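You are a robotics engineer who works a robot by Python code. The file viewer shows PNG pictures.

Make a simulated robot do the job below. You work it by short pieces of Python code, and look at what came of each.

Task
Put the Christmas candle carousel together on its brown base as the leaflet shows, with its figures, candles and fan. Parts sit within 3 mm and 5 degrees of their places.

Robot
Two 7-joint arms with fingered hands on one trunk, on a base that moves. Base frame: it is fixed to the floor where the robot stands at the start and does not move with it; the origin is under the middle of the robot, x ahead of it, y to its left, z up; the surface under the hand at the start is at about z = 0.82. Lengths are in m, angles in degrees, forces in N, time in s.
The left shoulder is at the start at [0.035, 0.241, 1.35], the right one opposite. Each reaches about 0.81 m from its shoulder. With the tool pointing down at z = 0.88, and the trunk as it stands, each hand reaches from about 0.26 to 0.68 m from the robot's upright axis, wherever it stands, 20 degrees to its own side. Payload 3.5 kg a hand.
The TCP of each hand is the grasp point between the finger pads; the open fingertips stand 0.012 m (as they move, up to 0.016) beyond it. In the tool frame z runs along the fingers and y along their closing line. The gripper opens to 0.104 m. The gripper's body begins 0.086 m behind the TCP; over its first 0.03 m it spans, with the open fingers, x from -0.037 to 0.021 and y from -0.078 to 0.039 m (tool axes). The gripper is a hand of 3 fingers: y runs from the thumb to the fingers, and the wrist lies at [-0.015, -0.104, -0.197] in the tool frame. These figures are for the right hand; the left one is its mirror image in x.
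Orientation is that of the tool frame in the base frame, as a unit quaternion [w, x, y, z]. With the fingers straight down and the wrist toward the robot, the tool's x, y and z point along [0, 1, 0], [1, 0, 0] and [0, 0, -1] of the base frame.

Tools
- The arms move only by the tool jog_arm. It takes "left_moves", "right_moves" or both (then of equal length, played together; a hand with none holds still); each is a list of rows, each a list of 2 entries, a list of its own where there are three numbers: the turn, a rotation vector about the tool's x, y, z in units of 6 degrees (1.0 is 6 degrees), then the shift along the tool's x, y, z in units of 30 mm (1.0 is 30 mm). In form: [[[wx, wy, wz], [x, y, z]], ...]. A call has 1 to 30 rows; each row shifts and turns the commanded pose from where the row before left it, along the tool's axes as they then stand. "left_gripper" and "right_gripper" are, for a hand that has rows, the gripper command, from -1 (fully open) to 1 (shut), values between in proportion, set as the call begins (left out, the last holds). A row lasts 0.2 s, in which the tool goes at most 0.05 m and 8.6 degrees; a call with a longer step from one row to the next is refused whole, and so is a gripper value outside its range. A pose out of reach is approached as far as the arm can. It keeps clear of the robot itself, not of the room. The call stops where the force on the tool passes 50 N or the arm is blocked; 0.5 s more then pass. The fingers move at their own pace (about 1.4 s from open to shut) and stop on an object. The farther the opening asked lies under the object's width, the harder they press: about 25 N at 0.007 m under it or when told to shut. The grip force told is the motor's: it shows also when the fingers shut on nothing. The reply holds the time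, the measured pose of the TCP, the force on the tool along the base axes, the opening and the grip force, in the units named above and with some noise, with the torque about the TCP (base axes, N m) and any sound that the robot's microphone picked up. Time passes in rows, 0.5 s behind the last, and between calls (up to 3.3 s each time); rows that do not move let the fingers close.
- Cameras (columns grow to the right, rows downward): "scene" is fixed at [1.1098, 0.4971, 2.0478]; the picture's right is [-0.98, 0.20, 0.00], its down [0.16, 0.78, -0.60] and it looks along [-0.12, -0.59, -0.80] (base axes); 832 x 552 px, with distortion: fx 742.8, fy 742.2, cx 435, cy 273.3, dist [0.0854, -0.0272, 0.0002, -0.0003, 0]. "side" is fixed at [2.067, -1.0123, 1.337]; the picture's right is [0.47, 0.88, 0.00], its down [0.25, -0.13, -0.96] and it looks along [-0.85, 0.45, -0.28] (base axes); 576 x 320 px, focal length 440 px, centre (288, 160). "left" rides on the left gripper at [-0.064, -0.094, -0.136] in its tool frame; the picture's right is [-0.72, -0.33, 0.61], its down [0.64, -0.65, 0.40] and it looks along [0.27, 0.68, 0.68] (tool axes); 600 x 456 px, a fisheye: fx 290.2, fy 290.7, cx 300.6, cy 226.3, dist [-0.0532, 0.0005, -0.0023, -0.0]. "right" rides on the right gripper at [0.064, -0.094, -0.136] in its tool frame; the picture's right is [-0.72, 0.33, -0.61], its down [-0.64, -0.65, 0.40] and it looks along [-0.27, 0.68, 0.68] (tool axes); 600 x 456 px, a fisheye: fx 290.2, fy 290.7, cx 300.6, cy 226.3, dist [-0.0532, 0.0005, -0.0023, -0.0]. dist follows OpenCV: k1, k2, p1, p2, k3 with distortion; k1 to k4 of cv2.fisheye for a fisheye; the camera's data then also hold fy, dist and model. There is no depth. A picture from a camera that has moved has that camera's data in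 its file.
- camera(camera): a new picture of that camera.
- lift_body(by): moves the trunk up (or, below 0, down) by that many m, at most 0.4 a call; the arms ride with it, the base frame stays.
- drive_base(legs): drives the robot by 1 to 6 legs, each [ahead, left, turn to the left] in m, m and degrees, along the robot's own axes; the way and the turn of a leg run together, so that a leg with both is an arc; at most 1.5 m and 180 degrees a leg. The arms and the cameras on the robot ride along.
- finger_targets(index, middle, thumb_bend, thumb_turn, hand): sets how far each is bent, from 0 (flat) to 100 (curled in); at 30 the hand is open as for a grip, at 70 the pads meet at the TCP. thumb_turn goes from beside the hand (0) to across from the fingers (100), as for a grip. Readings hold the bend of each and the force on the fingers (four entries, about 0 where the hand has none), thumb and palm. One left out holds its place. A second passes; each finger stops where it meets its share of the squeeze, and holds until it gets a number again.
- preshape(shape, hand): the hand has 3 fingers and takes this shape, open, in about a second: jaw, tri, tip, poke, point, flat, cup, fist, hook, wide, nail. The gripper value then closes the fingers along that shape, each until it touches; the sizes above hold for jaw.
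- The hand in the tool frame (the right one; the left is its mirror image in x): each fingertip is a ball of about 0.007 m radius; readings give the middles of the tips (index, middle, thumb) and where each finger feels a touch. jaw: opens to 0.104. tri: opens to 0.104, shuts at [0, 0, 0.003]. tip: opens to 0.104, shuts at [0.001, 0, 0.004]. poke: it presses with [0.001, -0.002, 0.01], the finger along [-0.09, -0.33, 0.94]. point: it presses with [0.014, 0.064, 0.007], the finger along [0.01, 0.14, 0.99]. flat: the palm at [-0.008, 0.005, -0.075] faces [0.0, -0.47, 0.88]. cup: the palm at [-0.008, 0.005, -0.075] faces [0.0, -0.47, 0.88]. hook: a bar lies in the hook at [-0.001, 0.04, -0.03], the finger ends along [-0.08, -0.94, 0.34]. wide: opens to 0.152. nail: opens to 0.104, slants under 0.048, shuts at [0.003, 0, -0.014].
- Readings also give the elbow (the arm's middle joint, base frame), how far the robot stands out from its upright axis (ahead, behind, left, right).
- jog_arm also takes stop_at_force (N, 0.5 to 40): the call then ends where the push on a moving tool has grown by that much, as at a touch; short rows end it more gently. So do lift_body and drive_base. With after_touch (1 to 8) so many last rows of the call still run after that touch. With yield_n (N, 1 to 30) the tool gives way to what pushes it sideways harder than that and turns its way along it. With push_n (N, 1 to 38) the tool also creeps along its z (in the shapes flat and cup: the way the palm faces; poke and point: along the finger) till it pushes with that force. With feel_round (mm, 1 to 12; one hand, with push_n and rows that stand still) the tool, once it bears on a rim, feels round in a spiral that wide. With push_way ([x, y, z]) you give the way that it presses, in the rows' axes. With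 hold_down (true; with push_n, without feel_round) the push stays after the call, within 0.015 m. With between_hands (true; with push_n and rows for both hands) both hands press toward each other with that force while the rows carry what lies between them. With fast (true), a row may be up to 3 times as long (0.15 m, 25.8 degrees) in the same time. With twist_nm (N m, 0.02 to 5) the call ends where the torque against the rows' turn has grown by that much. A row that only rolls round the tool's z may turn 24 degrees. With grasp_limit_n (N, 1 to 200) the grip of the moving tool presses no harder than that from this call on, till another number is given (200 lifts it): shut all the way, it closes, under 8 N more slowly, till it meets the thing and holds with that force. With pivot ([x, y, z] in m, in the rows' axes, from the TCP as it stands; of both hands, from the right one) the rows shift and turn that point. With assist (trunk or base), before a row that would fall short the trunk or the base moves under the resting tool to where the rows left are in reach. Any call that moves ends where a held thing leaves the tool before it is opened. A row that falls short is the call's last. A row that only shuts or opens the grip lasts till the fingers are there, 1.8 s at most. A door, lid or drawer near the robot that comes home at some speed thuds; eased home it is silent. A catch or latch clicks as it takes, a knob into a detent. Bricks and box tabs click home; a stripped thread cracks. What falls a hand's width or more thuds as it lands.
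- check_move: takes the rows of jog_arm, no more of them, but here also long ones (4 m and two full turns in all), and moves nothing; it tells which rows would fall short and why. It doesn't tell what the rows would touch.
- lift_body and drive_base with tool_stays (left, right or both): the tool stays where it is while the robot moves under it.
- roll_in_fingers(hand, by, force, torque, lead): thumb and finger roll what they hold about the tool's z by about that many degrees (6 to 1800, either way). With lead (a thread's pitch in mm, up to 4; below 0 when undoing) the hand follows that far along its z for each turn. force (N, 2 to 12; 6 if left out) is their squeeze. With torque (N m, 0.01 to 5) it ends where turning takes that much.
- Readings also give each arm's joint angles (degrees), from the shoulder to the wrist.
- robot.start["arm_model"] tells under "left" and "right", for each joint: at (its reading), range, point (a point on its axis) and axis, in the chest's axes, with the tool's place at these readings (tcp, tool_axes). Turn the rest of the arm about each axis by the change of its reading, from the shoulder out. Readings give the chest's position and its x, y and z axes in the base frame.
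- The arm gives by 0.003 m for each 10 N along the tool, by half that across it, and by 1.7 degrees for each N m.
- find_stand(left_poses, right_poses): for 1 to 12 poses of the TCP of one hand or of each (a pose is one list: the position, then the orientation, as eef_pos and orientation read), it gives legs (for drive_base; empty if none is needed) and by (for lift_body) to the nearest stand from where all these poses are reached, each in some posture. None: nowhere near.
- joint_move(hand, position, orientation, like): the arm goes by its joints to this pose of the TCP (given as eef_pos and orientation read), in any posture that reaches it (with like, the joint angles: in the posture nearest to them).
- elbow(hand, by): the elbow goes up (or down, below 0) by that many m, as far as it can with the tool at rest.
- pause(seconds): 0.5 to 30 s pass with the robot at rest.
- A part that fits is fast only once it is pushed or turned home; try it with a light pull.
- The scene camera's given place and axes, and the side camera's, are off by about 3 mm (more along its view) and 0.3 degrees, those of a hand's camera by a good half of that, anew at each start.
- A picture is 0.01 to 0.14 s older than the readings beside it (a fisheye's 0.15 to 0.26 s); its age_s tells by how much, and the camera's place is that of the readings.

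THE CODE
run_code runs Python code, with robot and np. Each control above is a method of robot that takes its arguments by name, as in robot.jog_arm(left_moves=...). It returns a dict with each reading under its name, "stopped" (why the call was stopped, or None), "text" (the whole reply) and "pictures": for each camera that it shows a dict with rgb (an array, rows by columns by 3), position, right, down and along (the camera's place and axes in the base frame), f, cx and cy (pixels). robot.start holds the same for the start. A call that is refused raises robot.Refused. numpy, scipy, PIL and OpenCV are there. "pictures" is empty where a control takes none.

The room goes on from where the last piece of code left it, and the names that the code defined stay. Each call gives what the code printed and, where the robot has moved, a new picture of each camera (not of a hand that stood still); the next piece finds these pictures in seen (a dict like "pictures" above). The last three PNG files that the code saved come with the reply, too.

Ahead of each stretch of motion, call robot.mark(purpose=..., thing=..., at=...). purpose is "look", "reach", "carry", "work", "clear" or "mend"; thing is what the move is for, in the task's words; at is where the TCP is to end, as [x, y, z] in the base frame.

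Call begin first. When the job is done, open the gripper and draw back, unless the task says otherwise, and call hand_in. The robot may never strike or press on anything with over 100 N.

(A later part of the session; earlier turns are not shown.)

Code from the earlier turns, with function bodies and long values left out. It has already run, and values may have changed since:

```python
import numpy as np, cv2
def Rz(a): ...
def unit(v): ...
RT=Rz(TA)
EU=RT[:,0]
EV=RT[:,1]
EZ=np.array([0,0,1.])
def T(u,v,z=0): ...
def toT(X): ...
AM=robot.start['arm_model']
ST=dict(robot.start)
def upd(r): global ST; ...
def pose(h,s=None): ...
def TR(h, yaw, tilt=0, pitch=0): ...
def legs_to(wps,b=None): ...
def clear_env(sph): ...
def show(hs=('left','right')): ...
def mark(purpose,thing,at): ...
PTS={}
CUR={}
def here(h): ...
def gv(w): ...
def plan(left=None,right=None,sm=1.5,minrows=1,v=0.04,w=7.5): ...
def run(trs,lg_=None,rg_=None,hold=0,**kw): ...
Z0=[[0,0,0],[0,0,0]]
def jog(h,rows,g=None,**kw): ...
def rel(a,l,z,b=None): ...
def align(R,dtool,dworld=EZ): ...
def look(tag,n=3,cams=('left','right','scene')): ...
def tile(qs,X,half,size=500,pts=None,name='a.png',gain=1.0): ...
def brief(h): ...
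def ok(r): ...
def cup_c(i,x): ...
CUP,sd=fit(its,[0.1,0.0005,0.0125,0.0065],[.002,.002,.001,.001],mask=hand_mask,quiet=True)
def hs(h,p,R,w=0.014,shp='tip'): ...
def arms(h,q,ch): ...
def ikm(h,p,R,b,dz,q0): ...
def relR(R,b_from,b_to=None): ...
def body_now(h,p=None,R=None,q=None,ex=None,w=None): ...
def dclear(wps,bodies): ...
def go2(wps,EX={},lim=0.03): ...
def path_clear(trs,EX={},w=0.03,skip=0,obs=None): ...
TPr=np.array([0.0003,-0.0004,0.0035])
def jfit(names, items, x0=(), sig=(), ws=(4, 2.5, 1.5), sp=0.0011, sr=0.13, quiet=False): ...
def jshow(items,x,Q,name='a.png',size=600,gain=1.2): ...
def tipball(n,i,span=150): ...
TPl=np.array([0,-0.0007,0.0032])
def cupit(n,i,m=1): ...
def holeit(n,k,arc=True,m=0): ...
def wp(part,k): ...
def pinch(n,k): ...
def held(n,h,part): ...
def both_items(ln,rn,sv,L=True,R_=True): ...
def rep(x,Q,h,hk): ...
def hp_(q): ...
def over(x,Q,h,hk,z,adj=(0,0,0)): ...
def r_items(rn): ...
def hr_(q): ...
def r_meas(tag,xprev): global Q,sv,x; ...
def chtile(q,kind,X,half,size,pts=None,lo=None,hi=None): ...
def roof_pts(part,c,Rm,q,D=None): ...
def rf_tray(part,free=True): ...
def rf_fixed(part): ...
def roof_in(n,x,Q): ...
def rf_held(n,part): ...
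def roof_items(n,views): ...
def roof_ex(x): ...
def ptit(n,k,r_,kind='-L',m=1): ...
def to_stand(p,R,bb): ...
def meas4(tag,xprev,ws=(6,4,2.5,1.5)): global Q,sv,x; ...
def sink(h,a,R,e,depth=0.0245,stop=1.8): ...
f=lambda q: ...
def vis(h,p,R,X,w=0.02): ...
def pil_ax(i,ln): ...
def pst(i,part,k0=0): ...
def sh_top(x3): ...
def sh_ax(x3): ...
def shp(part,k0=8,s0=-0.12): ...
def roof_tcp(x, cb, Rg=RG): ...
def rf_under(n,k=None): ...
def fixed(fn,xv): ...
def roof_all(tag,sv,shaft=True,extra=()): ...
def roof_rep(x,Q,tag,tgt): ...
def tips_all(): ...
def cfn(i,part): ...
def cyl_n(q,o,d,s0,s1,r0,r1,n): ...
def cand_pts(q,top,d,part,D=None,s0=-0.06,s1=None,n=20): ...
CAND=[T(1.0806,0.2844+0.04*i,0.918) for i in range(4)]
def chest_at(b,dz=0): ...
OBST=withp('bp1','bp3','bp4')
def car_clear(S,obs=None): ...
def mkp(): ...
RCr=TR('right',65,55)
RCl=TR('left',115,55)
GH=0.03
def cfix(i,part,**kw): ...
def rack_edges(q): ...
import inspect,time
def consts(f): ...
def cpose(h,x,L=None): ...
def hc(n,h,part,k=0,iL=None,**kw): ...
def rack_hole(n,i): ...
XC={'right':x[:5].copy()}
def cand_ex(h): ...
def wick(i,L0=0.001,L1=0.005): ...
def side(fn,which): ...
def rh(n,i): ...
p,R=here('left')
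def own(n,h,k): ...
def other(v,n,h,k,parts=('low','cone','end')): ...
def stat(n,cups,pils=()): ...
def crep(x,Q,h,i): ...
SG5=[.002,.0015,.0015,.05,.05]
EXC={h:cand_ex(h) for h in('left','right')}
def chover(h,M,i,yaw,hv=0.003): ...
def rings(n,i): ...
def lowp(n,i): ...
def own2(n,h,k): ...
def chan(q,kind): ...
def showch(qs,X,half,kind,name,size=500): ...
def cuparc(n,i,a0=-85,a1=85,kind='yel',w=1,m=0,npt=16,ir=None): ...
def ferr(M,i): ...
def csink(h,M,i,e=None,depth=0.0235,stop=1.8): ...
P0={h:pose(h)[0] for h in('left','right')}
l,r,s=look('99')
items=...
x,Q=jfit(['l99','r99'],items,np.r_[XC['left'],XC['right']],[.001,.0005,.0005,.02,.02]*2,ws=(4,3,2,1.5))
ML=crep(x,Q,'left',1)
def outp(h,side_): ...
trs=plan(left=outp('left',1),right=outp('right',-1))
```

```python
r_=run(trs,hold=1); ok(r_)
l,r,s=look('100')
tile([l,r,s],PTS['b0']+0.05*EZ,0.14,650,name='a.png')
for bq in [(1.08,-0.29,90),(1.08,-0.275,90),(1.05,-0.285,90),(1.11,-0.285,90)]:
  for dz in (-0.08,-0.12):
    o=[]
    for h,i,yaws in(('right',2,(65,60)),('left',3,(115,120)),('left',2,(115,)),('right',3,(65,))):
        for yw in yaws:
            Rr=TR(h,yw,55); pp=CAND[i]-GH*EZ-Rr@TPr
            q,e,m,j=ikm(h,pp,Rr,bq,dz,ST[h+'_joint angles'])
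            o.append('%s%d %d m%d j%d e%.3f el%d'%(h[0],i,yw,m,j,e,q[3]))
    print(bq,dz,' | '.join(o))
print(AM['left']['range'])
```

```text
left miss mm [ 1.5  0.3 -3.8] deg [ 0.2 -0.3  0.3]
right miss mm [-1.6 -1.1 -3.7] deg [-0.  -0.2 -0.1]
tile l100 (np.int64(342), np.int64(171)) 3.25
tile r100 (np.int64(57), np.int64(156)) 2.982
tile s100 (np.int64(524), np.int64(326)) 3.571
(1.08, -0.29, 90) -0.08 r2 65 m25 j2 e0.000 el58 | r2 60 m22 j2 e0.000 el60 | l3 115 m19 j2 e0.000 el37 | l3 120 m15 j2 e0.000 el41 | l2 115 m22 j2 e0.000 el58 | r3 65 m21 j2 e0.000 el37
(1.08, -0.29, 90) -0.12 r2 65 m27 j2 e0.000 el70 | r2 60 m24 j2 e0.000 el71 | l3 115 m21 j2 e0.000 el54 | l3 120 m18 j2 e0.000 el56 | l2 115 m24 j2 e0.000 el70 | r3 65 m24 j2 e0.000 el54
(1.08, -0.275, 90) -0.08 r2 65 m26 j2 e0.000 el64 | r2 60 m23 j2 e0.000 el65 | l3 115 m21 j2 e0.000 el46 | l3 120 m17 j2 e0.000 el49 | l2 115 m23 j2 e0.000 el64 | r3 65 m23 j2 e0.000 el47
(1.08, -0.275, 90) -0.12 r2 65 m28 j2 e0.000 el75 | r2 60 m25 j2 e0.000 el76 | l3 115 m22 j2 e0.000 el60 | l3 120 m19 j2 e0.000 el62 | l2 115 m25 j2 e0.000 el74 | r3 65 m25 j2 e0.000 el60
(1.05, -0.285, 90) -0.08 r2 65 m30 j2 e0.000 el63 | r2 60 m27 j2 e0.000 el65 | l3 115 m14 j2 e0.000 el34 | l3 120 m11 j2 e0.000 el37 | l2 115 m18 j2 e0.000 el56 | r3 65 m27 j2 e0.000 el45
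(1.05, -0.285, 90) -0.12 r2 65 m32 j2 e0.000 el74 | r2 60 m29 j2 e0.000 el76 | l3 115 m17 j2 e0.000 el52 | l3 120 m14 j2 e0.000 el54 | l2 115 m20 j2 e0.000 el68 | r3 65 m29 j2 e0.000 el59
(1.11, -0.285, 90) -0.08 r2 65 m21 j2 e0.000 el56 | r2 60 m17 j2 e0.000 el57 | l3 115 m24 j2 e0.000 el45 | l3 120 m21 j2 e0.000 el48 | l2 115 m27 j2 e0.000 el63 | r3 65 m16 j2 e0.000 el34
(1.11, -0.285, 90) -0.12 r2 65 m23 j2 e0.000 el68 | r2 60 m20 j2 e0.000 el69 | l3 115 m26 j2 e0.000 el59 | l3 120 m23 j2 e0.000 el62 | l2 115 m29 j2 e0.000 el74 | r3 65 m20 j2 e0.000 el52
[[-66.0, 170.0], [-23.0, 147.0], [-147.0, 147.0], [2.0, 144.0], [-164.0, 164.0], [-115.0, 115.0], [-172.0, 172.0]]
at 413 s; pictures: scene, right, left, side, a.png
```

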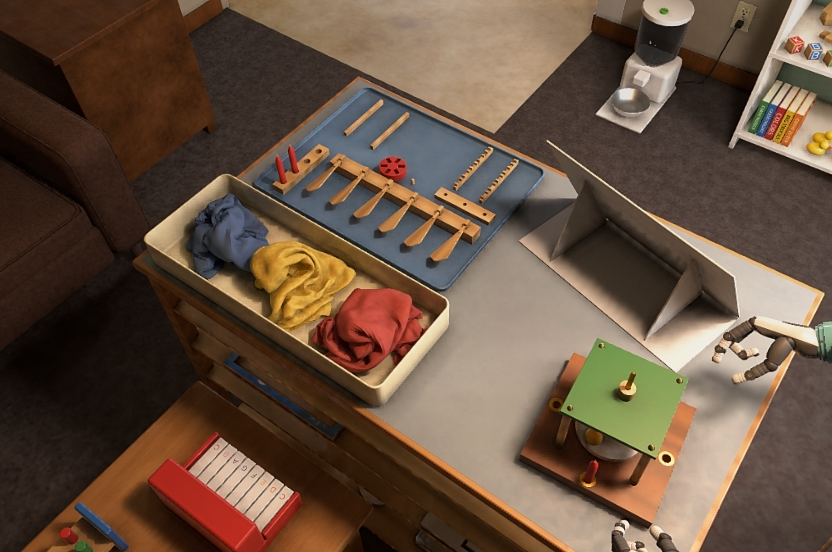

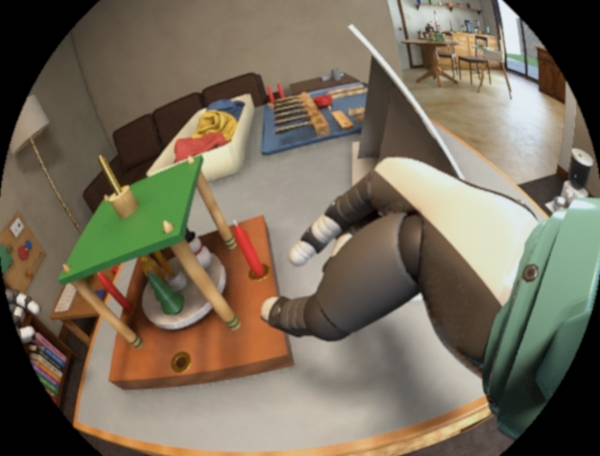

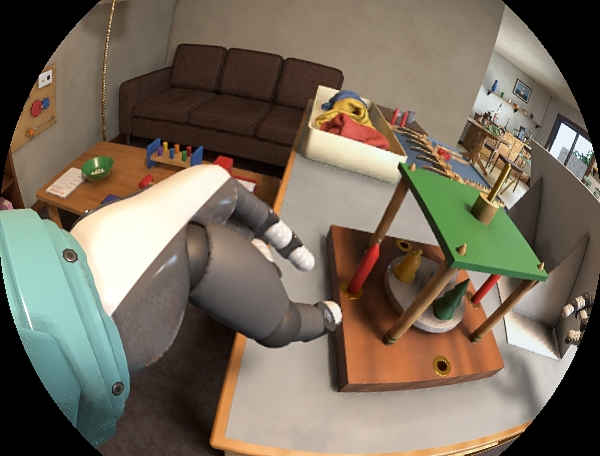

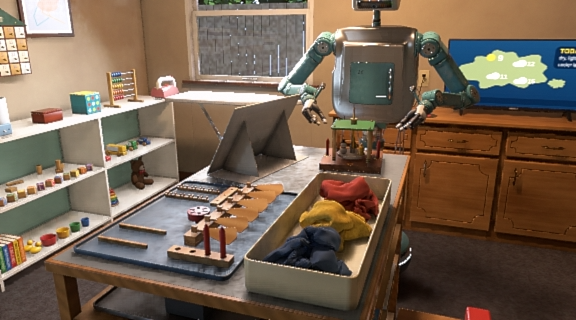

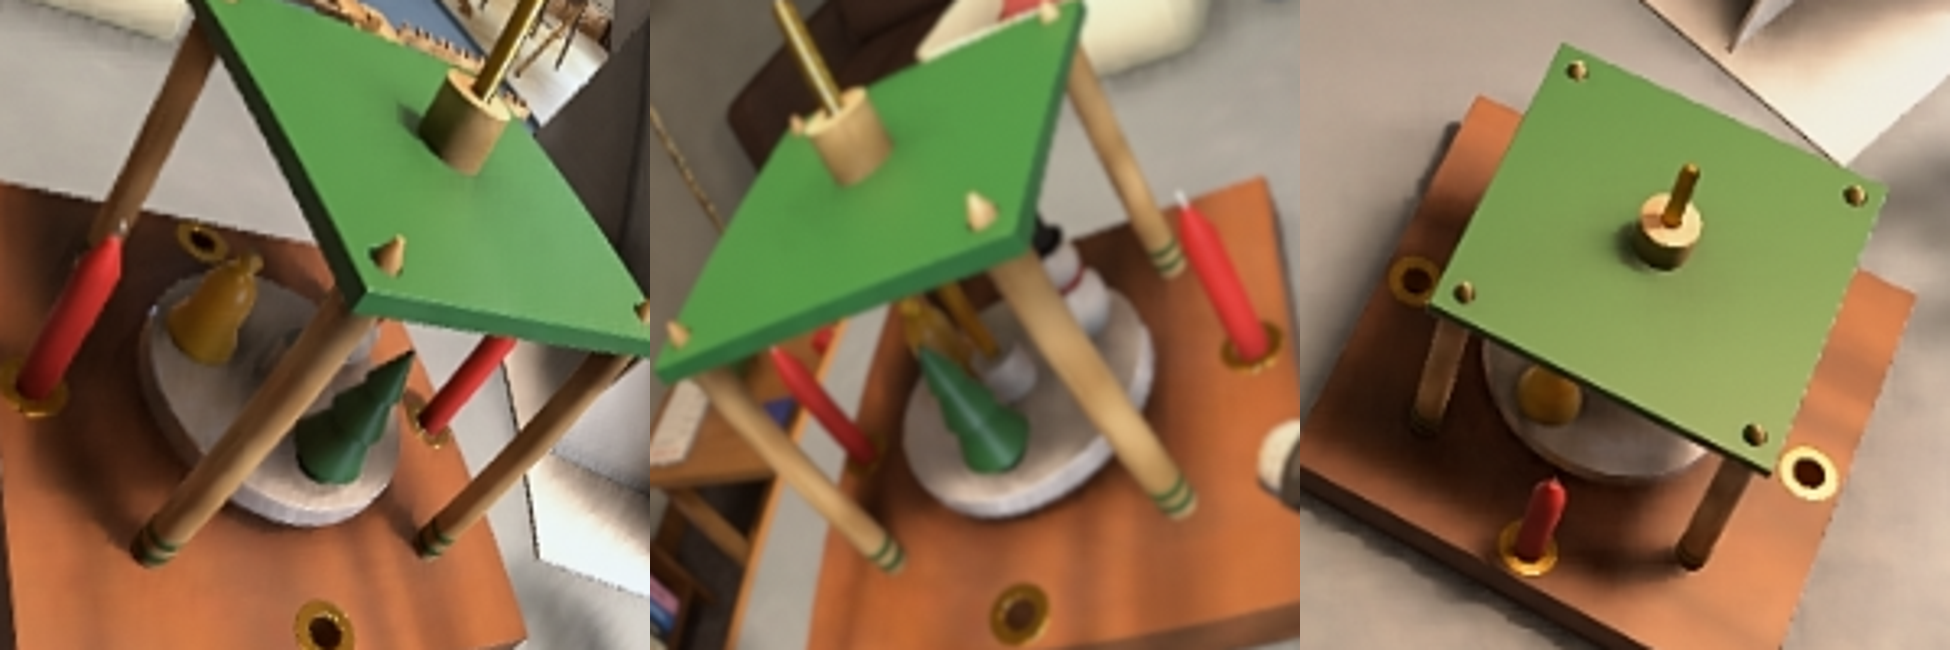

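```python
mark('reach','candle',CAND[2]-GH*EZ)
go2([(-0.2,-0.425,90),(0.80,-0.425,90),(1.09,-0.28,90)]); show()
l,r,s=look('101')
items=[(n,'RG',cfix(i,p_),1) for n in('l101','r101') for i in(2,3) for p_ in('body','cone')]+[rh(n,i) for n in('l101','r101') for i in(0,1)]
x,Q=jfit(['l101','r101'],items,ws=(5,3,2,1.5))
jshow(items,x,Q,size=600,name='c.png')
```

```text
{'base': 0.03, 'lcar': 0.095, 'rleaf': 0.053, 'rcar': 0.08}
{'cut short': 'leg 1'}
base [ 1.089 -0.24  92.3  ]
t 425.6 stop None base [ 1.089 -0.24  92.3  ] chest z 1.2719
left [0.9085 0.1487 0.9571] y [-0.463  0.886  0.004] z [ 0.726  0.382 -0.573] w 0.0295 g 0.0 F [-0.1 -0.6 -0.8] q [-16  38 -13 134  12 -39  86]
right [1.238  0.1611 0.9565] y [0.389 0.921 0.006] z [-0.754  0.322 -0.573] w 0.0284 g 0.0 F [-0.1  0.3  0.6] q [-14  43 -18 134   5 -38  97]
jfit ['40/40', '14/14', '40/40', '14/14', '40/40', '14/14', '36/40', '14/14', '16/16', '16/16', '14/16', '16/16']
  l101 [ 0.1  1.4 -0.2] [-0.01  0.05  0.12] sd [0.8 0.5 0.8]
  r101 [-0.4 -0.1 -0.2] [0.06 0.07 0.06] sd [0.5 0.8 0.8]
at 426 s; pictures: scene, right, left, side, c.png
```

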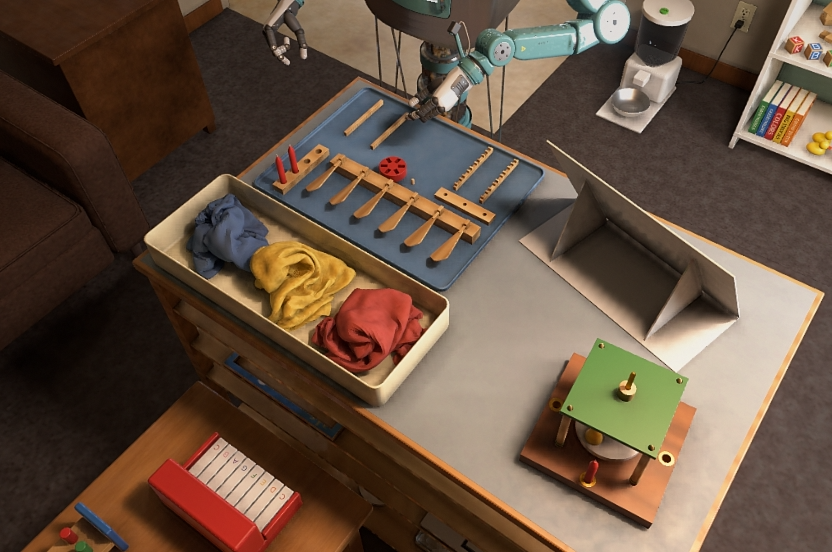

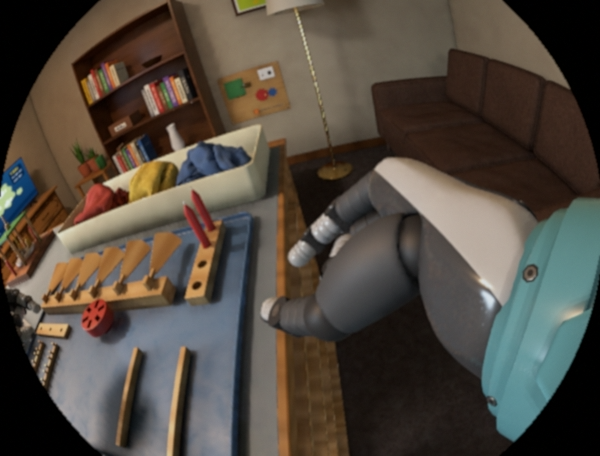

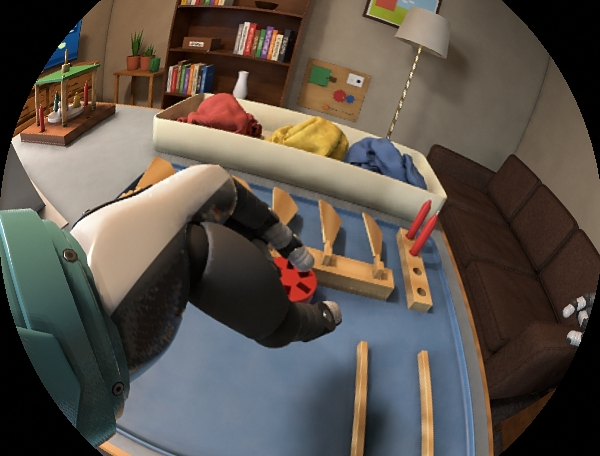

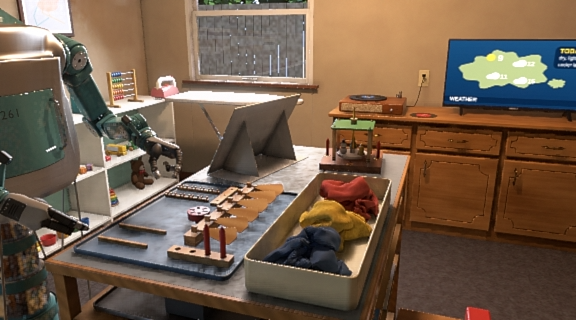

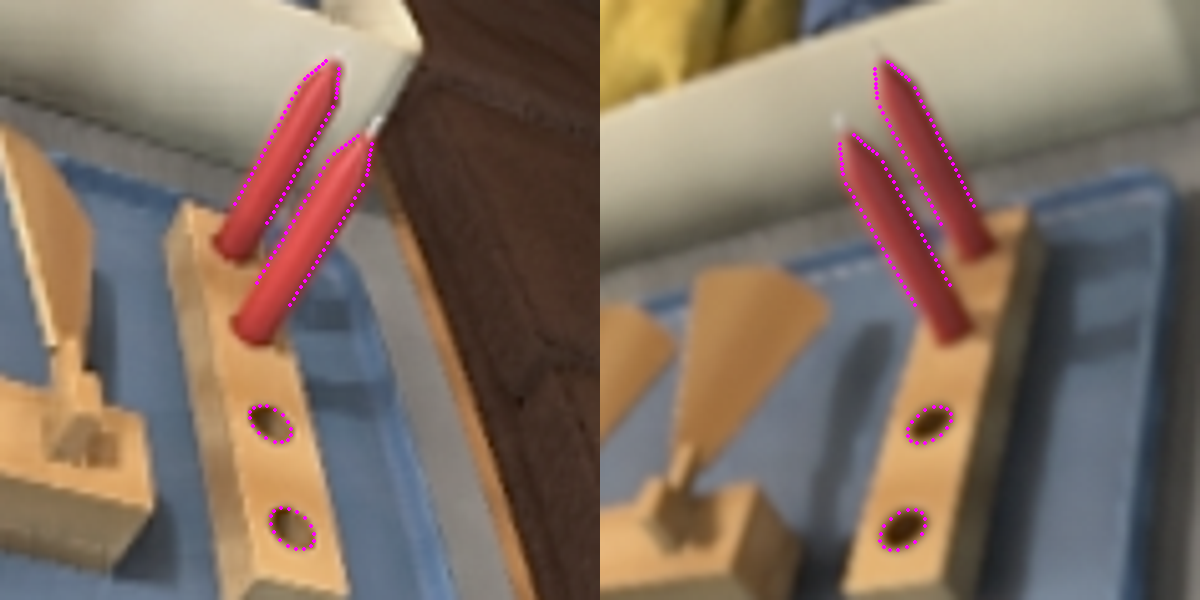

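```python
CUR['left']=Q['l101']['tcp']; CUR['right']=Q['r101']['tcp']
pr=CAND[2]-GH*EZ-RCr@TPr; pr0,_=here('right'); pre=pr-0.045*RCr[:,2]
trs=plan(right=[(pr0+0.3*(pre-pr0),RCr,0.03),(pre,RCr,0.035),(pr-0.012*RCr[:,2],RCr,0.014),(pr,RCr,0.007)],left=[(T(0.945,0.225,0.957),RCl)])
OB3={'c3':(toT(CAND[3])[:2],0.0062,0.924)}
path_clear(trs,{},0.026,obs=OB3)
mark('reach','candle',pr)
r_=run(trs,rg_=gv(0.0245),lg_=gv(0.0255),hold=2); ok(r_); brief('right')
l,r,s=look('102')
items=[('l102','RG',cfix(3,p_),0) for p_ in('body','cone')]+[('l102','RG',cfix(2,'cone'),0),('l102','RG',cfix(2,'body',s0=-0.07,s1=-0.05),0)]+[rh('l102',i) for i in(0,1)]+[rh('r102',0)]
items+=[('r102','RG',side(cfix(i,p_,**({'s0':-0.028} if p_=='body' else {})),'L'),0) for i in(2,3) for p_ in('body','cone')]+[('r102','RG',cfix(3,'cone'),0),('r102','RG',cfix(2,'tip'),0),('l102','col',tipball('r102',2),0,0.7)]
x,Q=jfit(['l102','r102'],items,ws=(4,2.5,1.5))
a,R=Q['r102']['tcp']; e=a+R@TPr-(CAND[2]-GH*EZ); print('pinch-target',(e@RT*1000).round(1),'tool',(e@R*1000).round(1))
jshow(items,x,Q,size=700,name='c.png')
```

```text
left ik 0.0000 margin 10 j4 [  5  32 -23 121  17 -43  83] table:127 table:127 table:127 table:127 table:127 table:127 table:127 table:127 table:127 table:127 table:127 table:127 table:127 table:127
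right ik 0.0000 margin 10 j4 [ 28   7 -35  77  -2 -32  90] table:133 table:130 table:123 table:116 table:110 table:104 table:97 c3:72 c3:45 c3:31 c3:22 c3:15 c3:11 c3:9
hands 0.146
left miss mm [ 0.1 -1.1  1.2] deg [-0.2 -0.1 -0. ]
right miss mm [ 0.4 -1.7  0.4] deg [-0.  -0.1  0.2]
right w 0.0279 g 0.0 ff [0.0, 0.0, 0.0, 0.0, 0.1, 0.1] tips [[-0.0003, 0.02, 0.0042], [-0.0088, -0.0034, -0.0471], [-0.0002, -0.0198, 0.0037]] touch None F [ 0.1 -0.1  0.1]
jfit ['40/40', '14/14', '14/14', '36/40', '16/16', '16/16', '10/16', '20/20', '7/7', '20/20', '7/7', '12/14', '0/1', '9/12']
  l102 [ 1.6  1.2 -0.9] [0.05 0.06 0.14] sd [0.7 0.4 0.7]
  r102 [ 1.1  1.1 -0. ] [-0.02  0.03  0.05] sd [0.1 0.2 0.5]
pinch-target [1.5 0.1 0.4] tool [-0.4  0.7 -1.3]
at 429 s; pictures: scene, right, left, side, c.png
```

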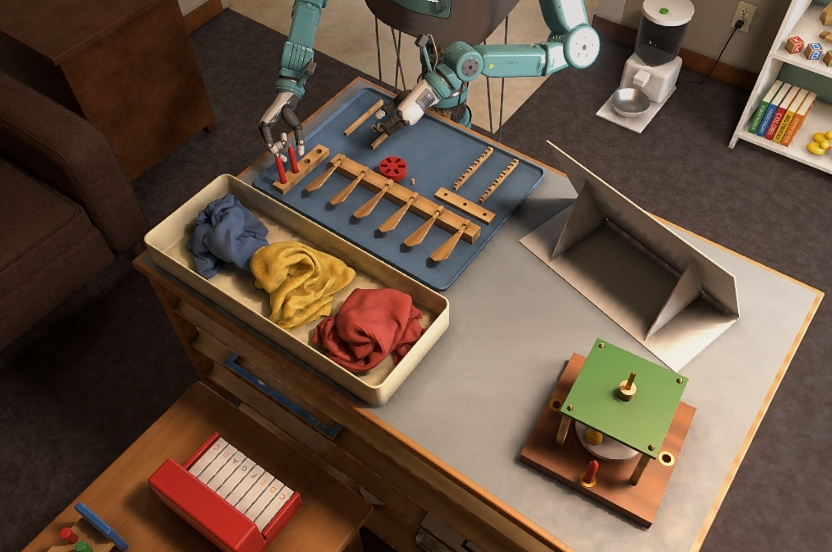

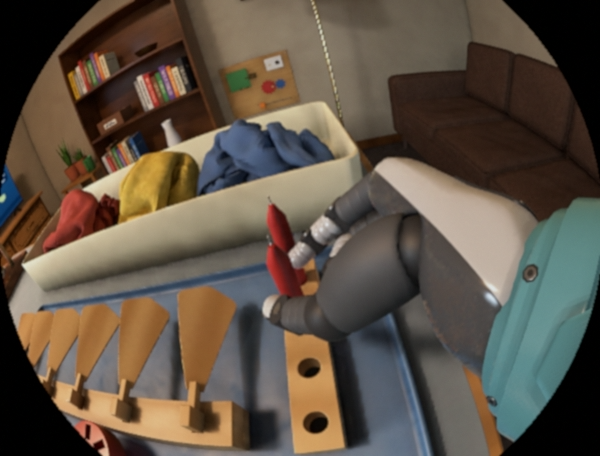

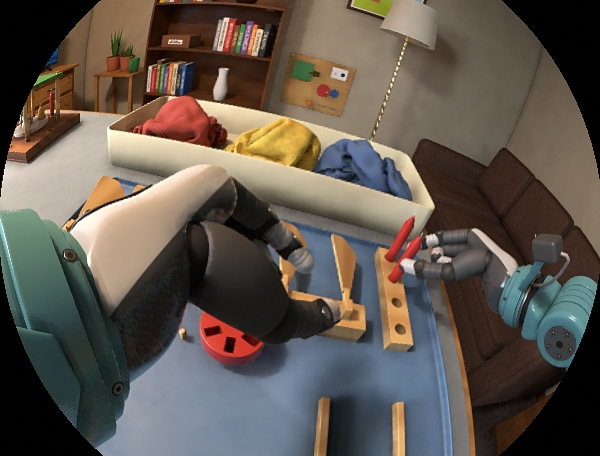

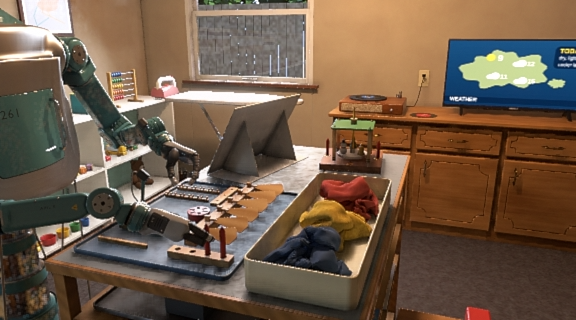

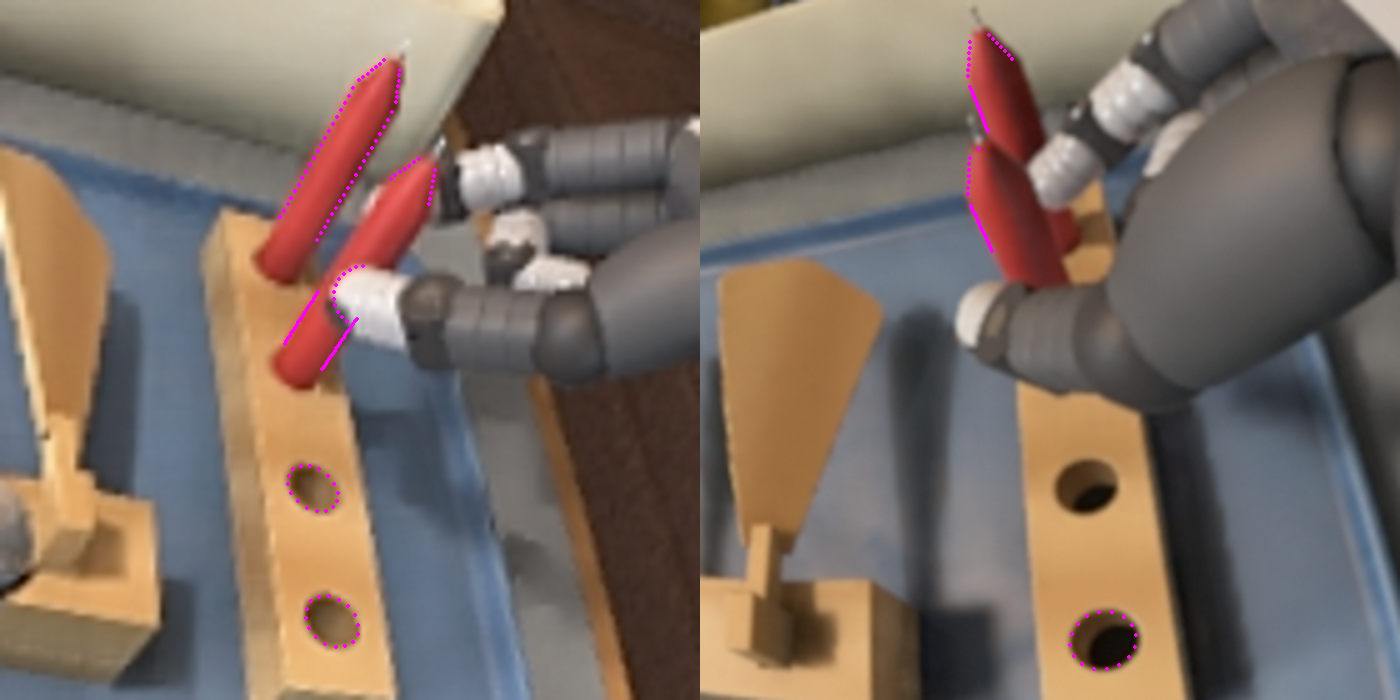

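```python
CUR['right']=(a,R)
r_=run({'right':[(a-e+0.0006*unit(R[:,2]*[1,1,0]),R)]}); 
r_=jog('right',[Z0],1.0,grasp_limit_n=12); brief('right')
assert ST['right_gripper_width']>0.004
p,R=here('right')
mark('carry','candle',rel(0.40,-0.18,0.958))
r_=run(plan(right=[(p+0.02*EZ,R,0.006),(p+0.05*EZ,R,0.014)],sm=0.7),hold=1); brief('right')
l,r,s=look('103')
items=other('l103','r103','right',0,('low','up','cone','tip','end'))+own('r103','right',0)+[('l103','RG',cfix(3,p_),0) for p_ in('body','cone')]+[rh(n,i) for n in('l103','r103') for i in(0,1)]+[rh('l103',2)]
x,Q=jfit(['l103','r103'],items,np.zeros(5),SG5,ws=(5,3,2,1.5))
jshow(items,x,Q,size=650,name='d.png')
```

```text
Traceback (most recent call last):
  File "code208", line 3, in <module>
    r_=run({'right':[(a-e+0.0006*unit(R[:,2]*[1,1,0]),R)]});
Refused: the rows must be a list of 1 to 30 entries
at 429 s; pictures: none, as the robot has not moved
```

```python
CUR['right']=(a,R)
r_=run({'right':[(a,R),(a-e+0.0006*unit(R[:,2]*[1,1,0]),R)]}); 
r_=jog('right',[Z0],1.0,grasp_limit_n=12); brief('right')
assert ST['right_gripper_width']>0.004
p,R=here('right')
mark('carry','candle',rel(0.40,-0.18,0.958))
r_=run(plan(right=[(p+0.02*EZ,R,0.006),(p+0.05*EZ,R,0.014)],sm=0.7),hold=1); brief('right')
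l,r,s=look('103')
items=other('l103','r103','right',0,('low','up','cone','tip','end'))+own('r103','right',0)+[('l103','RG',cfix(3,p_),0) for p_ in('body','cone')]+[rh(n,i) for n in('l103','r103') for i in(0,1)]+[rh('l103',2)]
x,Q=jfit(['l103','r103'],items,np.zeros(5),SG5,ws=(5,3,2,1.5))
jshow(items,x,Q,size=650,name='d.png')
```

```text
right miss mm [ 0.  -0.4 -1. ] deg [0.1 0.  0.1]
right w 0.0116 g 5.3 ff [9.5, 0.0, 0.1, 0.0, 9.7, 0.0] tips [[0.001, 0.0116, 0.0042], [-0.0086, -0.0036, -0.0517], [0.0001, -0.0118, 0.0034]] touch [[0.0008, 0.0089, 0.0032], None, [-0.0004, -0.0056, 0.0021]] F [-0.1 -0.1 -0.2]
right miss mm [ 0.1 -0.2  0.7] deg [-0.1 -0.1 -0.2]
right w 0.0139 g 5.2 ff [4.6, 0.0, 0.0, 0.0, 4.7, 0.1] tips [[0.0016, 0.013, 0.0029], [-0.0095, -0.0026, -0.0566], [0.0011, -0.0114, 0.0029]] touch [[0.0003, 0.007, 0.0022], None, [-0.0001, -0.0061, 0.0018]] F [0.2 0.6 0.3]
jfit ['32/32', '16/16', '12/14', '1/1', '9/9', '12/14', '1/1', '7/9', '5/16', '17/32', '40/40', '14/14', '16/16', '16/16', '16/16', '16/16', '16/16']
  l103 [ 1.1  1.  -0.1] [0.04 0.1  0.16] sd [0.6 0.4 0.7]
  r103 [ 0.3 -0.2 -2.8] [-0.05  0.01  0.01] sd [0.3 0.3 0.6]
  x [ 0.001   0.0004 -0.001   0.0103 -0.0125] sd [0.0005 0.0004 0.0003 0.0039 0.0028]
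at 433 s; pictures: scene, right, side, d.png
```

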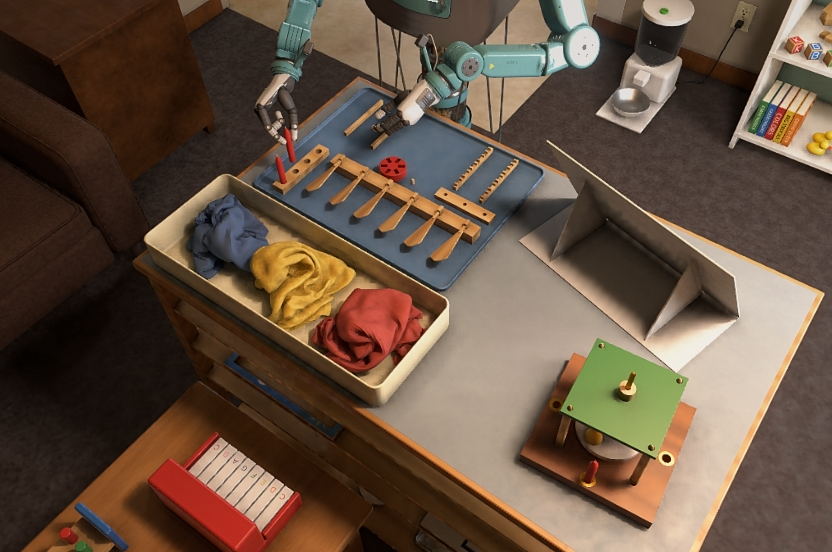

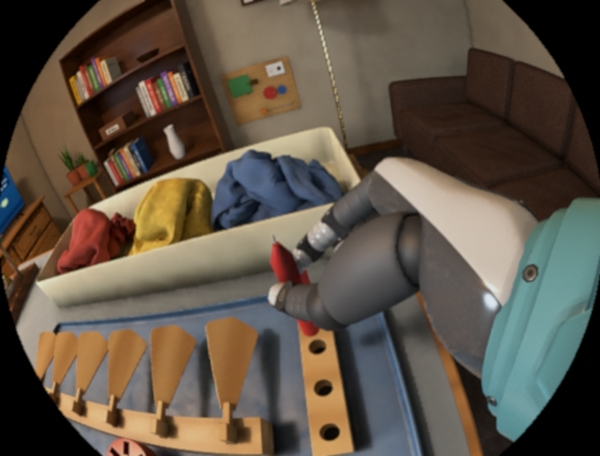

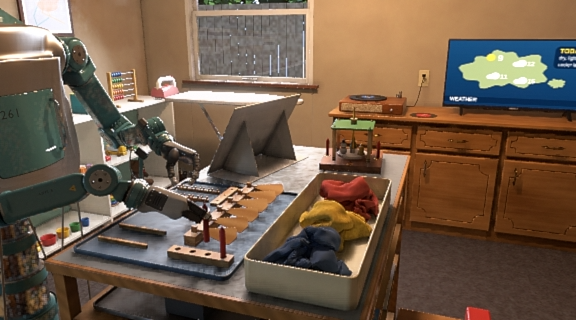

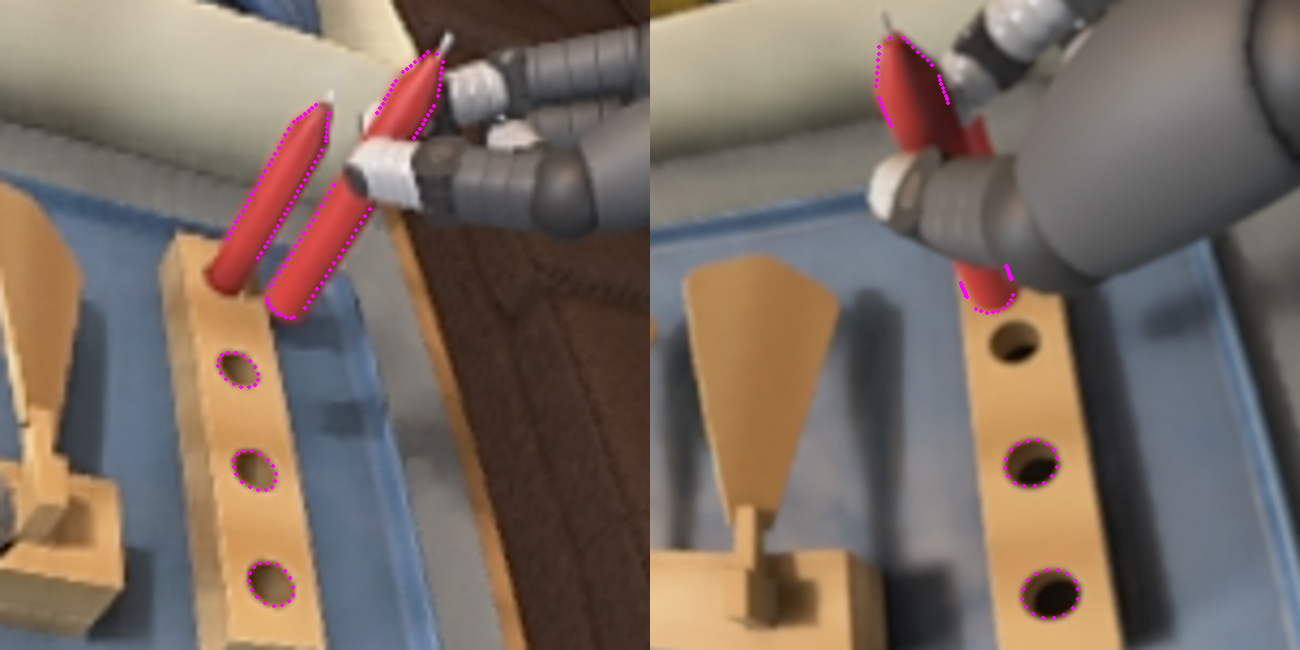

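```python
XC['right']=x.copy(); EXC['right']=cand_ex('right')
for bq in [(0.2,1.04,-90),(0.2,1.08,-90)]:
    o=[]
    for h,i,yaws in(('left',0,(-75,-65,-55)),('right',2,(-100,-110,-118))):
        for yw in yaws:
            Rr=TR(h,yw,55); pp=cup_c(i,CUP)+0.042*EZ-Rr@TPr
            q,e,m,j=ikm(h,pp,Rr,bq,-0.08,ST[h+'_joint angles'])
            S_=np.vstack([hs(h,pp,Rr,0.028),arms(h,q,chest_at(bq,-0.08))]); c=car_clear(S_); c.update(clear_env([(x_[:3],x_[3]) for x_ in S_])); k=min(c,key=c.get)
            o.append('%s%d m%d j%d e%.3f %s:%d'%(h[0],yw,m,j,e,k,c[k]*1000))
    print(bq,' | '.join(o))
p,R=here('right'); CUR['left']=Q['l103']['tcp']
Rc=Rz(5)@R; pc=rel(0.40,-0.17,0.958)
pl=CAND[3]-GH*EZ-RCl@TPl+0.0007*unit(RCl[:,2]*[1,1,0]); pl0,Rl0=here('left'); pre=pl-0.045*RCl[:,2]
trs=plan(right=[(p+0.012*EZ+0.04*EU-0.05*EV,R),(pc,Rc)],left=[(pl0+0.3*(pre-pl0),RCl,0.015),(pre,RCl,0.03),(pl-0.012*RCl[:,2],RCl,0.014),(pl,RCl,0.007)])
path_clear(trs,{'right':EXC['right']},0.026,obs={'x':(np.array([5,5.]),0.01,0.9)})
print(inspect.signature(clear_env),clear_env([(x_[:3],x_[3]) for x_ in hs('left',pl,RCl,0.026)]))
```

```text
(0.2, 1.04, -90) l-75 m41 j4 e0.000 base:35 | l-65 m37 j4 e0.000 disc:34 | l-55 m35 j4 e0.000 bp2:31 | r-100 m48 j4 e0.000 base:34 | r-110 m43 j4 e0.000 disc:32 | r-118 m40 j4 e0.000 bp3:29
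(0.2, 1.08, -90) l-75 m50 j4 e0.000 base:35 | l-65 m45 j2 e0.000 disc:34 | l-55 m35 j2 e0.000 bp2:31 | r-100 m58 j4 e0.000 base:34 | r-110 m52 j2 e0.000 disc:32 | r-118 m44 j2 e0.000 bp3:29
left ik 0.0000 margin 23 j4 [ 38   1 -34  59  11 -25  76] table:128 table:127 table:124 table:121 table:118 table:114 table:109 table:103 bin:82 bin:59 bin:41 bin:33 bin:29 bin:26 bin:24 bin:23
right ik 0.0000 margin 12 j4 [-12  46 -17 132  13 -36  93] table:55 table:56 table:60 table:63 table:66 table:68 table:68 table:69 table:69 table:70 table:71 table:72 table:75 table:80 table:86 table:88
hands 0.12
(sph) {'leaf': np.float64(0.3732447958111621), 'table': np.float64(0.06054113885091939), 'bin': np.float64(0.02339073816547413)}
at 433 s; pictures: none, as the robot has not moved
```

```python
mark('reach','candle',pl)
r_=run(trs,hold=2); ok(r_); brief('left'); brief('right')
l,r,s=look('104')
items=[('r104','RG',cfix(3,'cone'),0),('r104','RG',cfix(3,'body',s0=-0.072,s1=-0.052),0)]+[rh('r104',i) for i in(0,1,2)]+[rh('l104',i) for i in(0,1)]
items+=[('l104','RG',cfix(3,'cone'),0),('l104','RG',cfix(3,'body',s0=-0.028),0),('l104','RG',cfix(3,'tip'),0),('r104','col',tipball('l104',2),0,0.5)]
x,Q=jfit(['l104','r104'],items,ws=(4,2.5,1.5))
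a,R=Q['l104']['tcp']; e=a+R@TPl-(CAND[3]-GH*EZ); print('pinch-target',(e@RT*1000).round(1),'tool',(e@R*1000).round(1))
jshow(items,x,Q,size=700,name='c.png')
```

```text
left miss mm [-0.7  0.  -0.5] deg [ 0.2 -0.1  0.1]
right miss mm [-1.2 -0.9 -1.1] deg [ 0.1  0.2 -0.2]
left w 0.0258 g 0.1 ff [0.1, 0.1, 0.0, 0.0, 0.0, 0.0] tips [[0.0, 0.0195, 0.0038], [0.0091, -0.0039, -0.0465], [0.0011, -0.0195, 0.0034]] touch None F [ 0.1 -0.1 -0.3]
right w 0.0137 g 4.9 ff [4.4, 0.0, 0.0, 0.0, 4.4, 0.0] tips [[0.0016, 0.013, 0.0029], [-0.0095, -0.0026, -0.0566], [0.0011, -0.0114, 0.0029]] touch [[0.0003, 0.0073, 0.0017], None, [-0.0005, -0.0052, 0.0017]] F [-0.3 -0.2 -0.1]
jfit ['13/14', '31/40', '16/16', '14/16', '14/16', '0/16', '8/16', '14/14', '2/40', '1/1', '2/12']
  l104 [ 0.5  0.5 -0.4] [0.04 0.05 0.03] sd [0.2 0.1 0.4]
  r104 [0.4 0.2 0.2] [-0.05  0.07  0.1 ] sd [0.5 0.8 0.7]
pinch-target [ 0.4  1.3 -1.3] tool [0.6 1.  1.5]
at 436 s; pictures: scene, right, left, side, c.png
```

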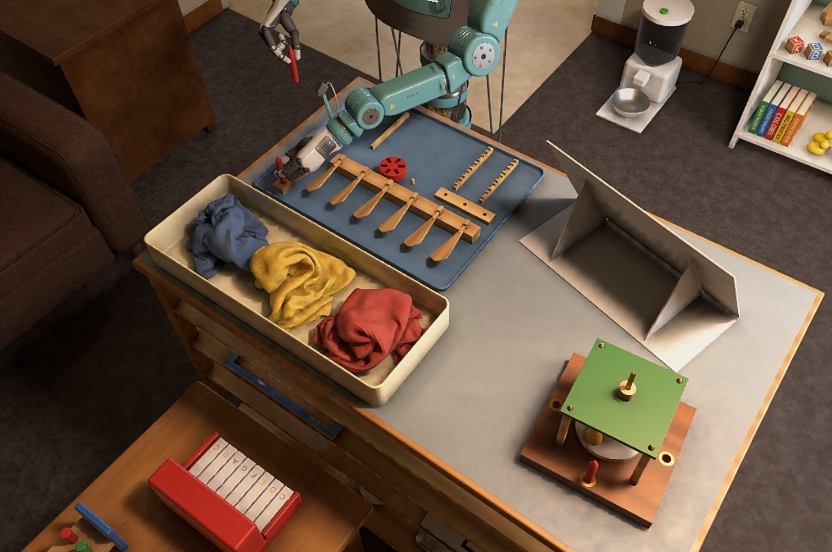

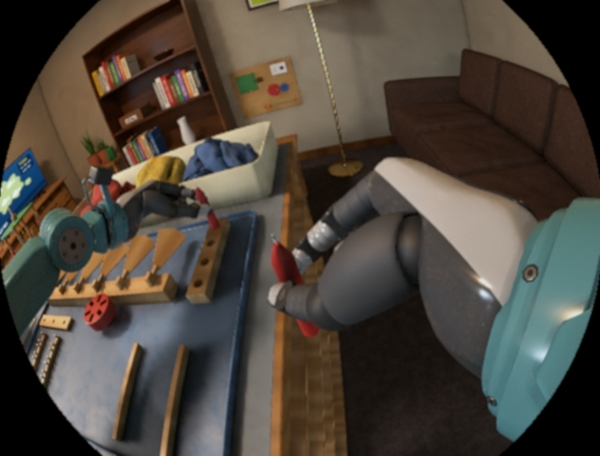

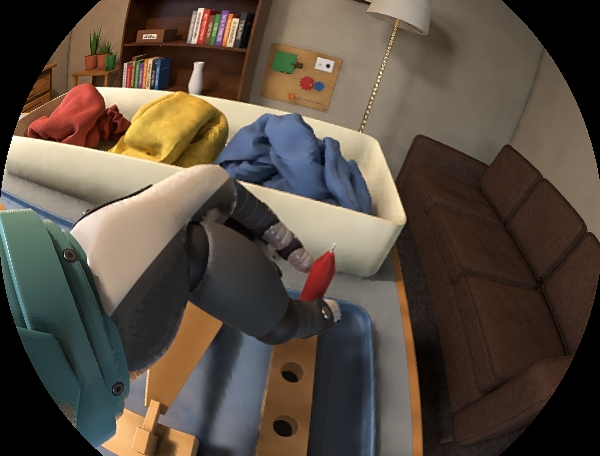

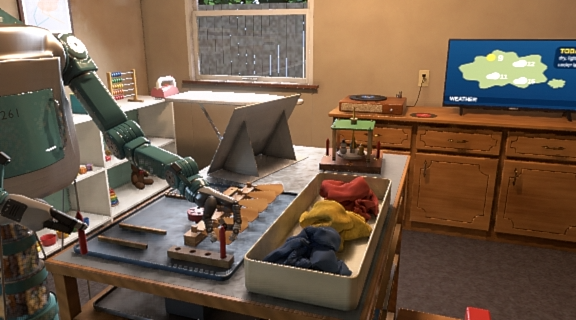

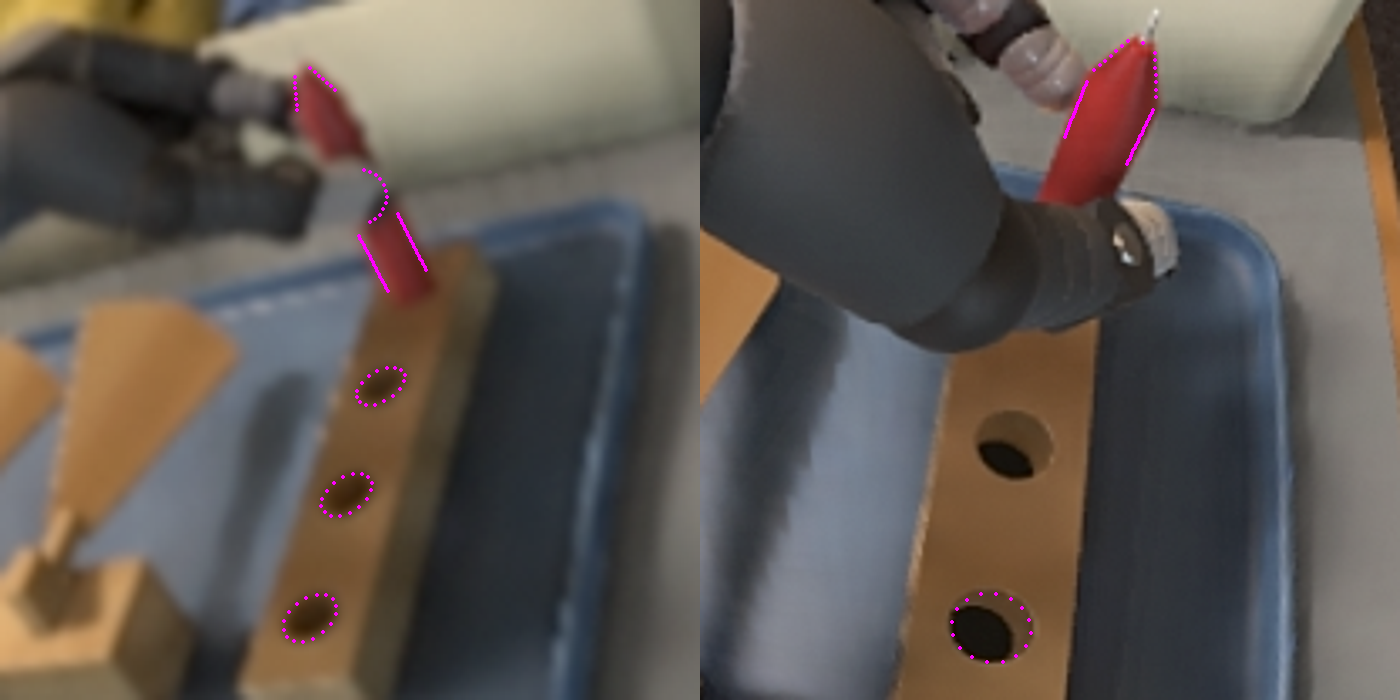

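```python
r_=jog('left',[Z0],1.0,grasp_limit_n=12); brief('left')
assert ST['left_gripper_width']>0.005
p,R=here('left'); pcl=rel(0.40,0.17,0.96)
mark('carry','candle',pcl)
trs=plan(left=[(p+0.02*EZ,R,0.006),(p+0.045*EZ,R,0.014),(p+0.062*EZ-0.04*EU-0.05*EV,R,0.03),(pcl,R)],sm=0.9)
print([((p_-p)@RT*1000).round().tolist() for p_,_ in trs['left']][:8])
r_=run(trs,hold=1); ok(r_); brief('left'); brief('right'); show()
l,r,s=look('105')
items=own('l105','left',0)+own('r105','right',5)+other('r105','l105','left',0,('low','end'))+other('l105','r105','right',5,('low','end'))+other(s,'r105','right',5,('low','end'))+other(s,'l105','left',0,('low','end'))+[rh(n,i) for n in('l105','r105') for i in(0,1,2,3)]
x,Q=jfit(['l105','r105'],items,np.r_[np.zeros(5),XC['right']],SG5*2,ws=(5,3,2,1.5))
jshow(items,x,Q,size=650,name='c.png')
B={h:body_now(h,ex=cand_ex(h)) for h in('left','right')}
w_=[(0.85,-0.43,90),(-0.2,-0.43,90),(-0.42,0.535,0),(-0.30,1.10,-45),(0.2,1.07,-90)]
print(np.round(legs_to(w_),2).tolist(),dclear(w_,B))
```

```text
left w 0.0128 g 11.8 ff [9.7, 0.1, 0.0, 0.1, 9.7, 0.0] tips [[-0.0009, 0.0142, 0.0032], [0.0076, -0.003, -0.0533], [0.0007, -0.0101, 0.0021]] touch [[-0.0007, 0.0089, 0.0036], None, [-0.0006, -0.0048, 0.0022]] F [ 0.1 -0.2 -0.1]
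[[-0.0, -0.0, -0.0], [-0.0, -0.0, 3.0], [-0.0, -0.0, 9.0], [-0.0, -0.0, 15.0], [-0.0, -0.0, 21.0], [-0.0, -0.0, 34.0], [-4.0, -5.0, 46.0], [-20.0, -25.0, 53.0]]
left miss mm [-0.5 -0.3  0.4] deg [ 0.1 -0.   0.1]
left w 0.0131 g 11.5 ff [9.8, 0.1, 0.1, 0.0, 9.8, 0.0] tips [[-0.0009, 0.0142, 0.0032], [0.0083, -0.0026, -0.0585], [0.0007, -0.0101, 0.0021]] touch [[-0.0012, 0.009, 0.0035], None, [0.0001, -0.0054, 0.0025]] F [ 0.3 -0.1 -0.6]
right w 0.013 g 5.8 ff [4.4, 0.0, 0.0, 0.0, 4.4, 0.0] tips [[0.0016, 0.013, 0.0029], [-0.0095, -0.0026, -0.0566], [-0.0001, -0.0122, 0.0034]] touch [[-0.0004, 0.0079, 0.0025], None, [-0.0004, -0.0056, 0.0023]] F [-0.   0.4 -0.1]
t 441.6 stop None base [ 1.089 -0.24  92.3  ] chest z 1.2719
left [0.9029 0.1529 0.9604] y [-0.424  0.906  0.002] z [ 0.743  0.349 -0.572] w 0.0131 g 11.5 F [ 0.3 -0.1 -0.6] q [-14  43 -14 133  16 -36  88]
right [1.242  0.1662 0.9566] y [0.343 0.939 0.001] z [-0.769  0.281 -0.575] w 0.013 g 5.8 F [-0.   0.4 -0.1] q [-11  48 -20 132   9 -36  97]
jfit ['11/14', '1/1', '7/9', '8/16', '17/32', '9/14', '1/1', '6/9', '11/16', '16/32', '18/32', '9/9', '32/32', '9/9', '32/32', '9/9', '30/32', '9/9', '16/16', '16/16', '16/16', '16/16', '16/16', '16/16', '14/16', '16/16']
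  l105 [0.6 0.6 0.2] [ 0.07 -0.06  0.04] sd [0.4 0.4 0.6]
  r105 [ 0.8  0.6 -0.1] [ 0.12  0.02 -0.13] sd [0.3 0.4 0.5]
  x [ 0.001   0.0024  0.0014  0.0525  0.0068  0.0012  0.0001 -0.0016 -0.017  -0.0123] sd [0.0006 0.0005 0.0003 0.0057 0.0041 0.0005 0.0004 0.0003 0.0051 0.0043]
[[-0.19, 0.24, -2.3], [-0.0, 1.05, 0.0], [0.59, 0.93, -90.0], [-0.11, 0.58, -45.0], [0.22, 0.46, -45.0]] {'base': -0.01, 'ltable': 0.073, 'lcar': 0.075, 'rleaf': 0.1, 'rtable': 0.072, 'rcar': 0.078}
at 442 s; pictures: scene, left, side, c.png
```

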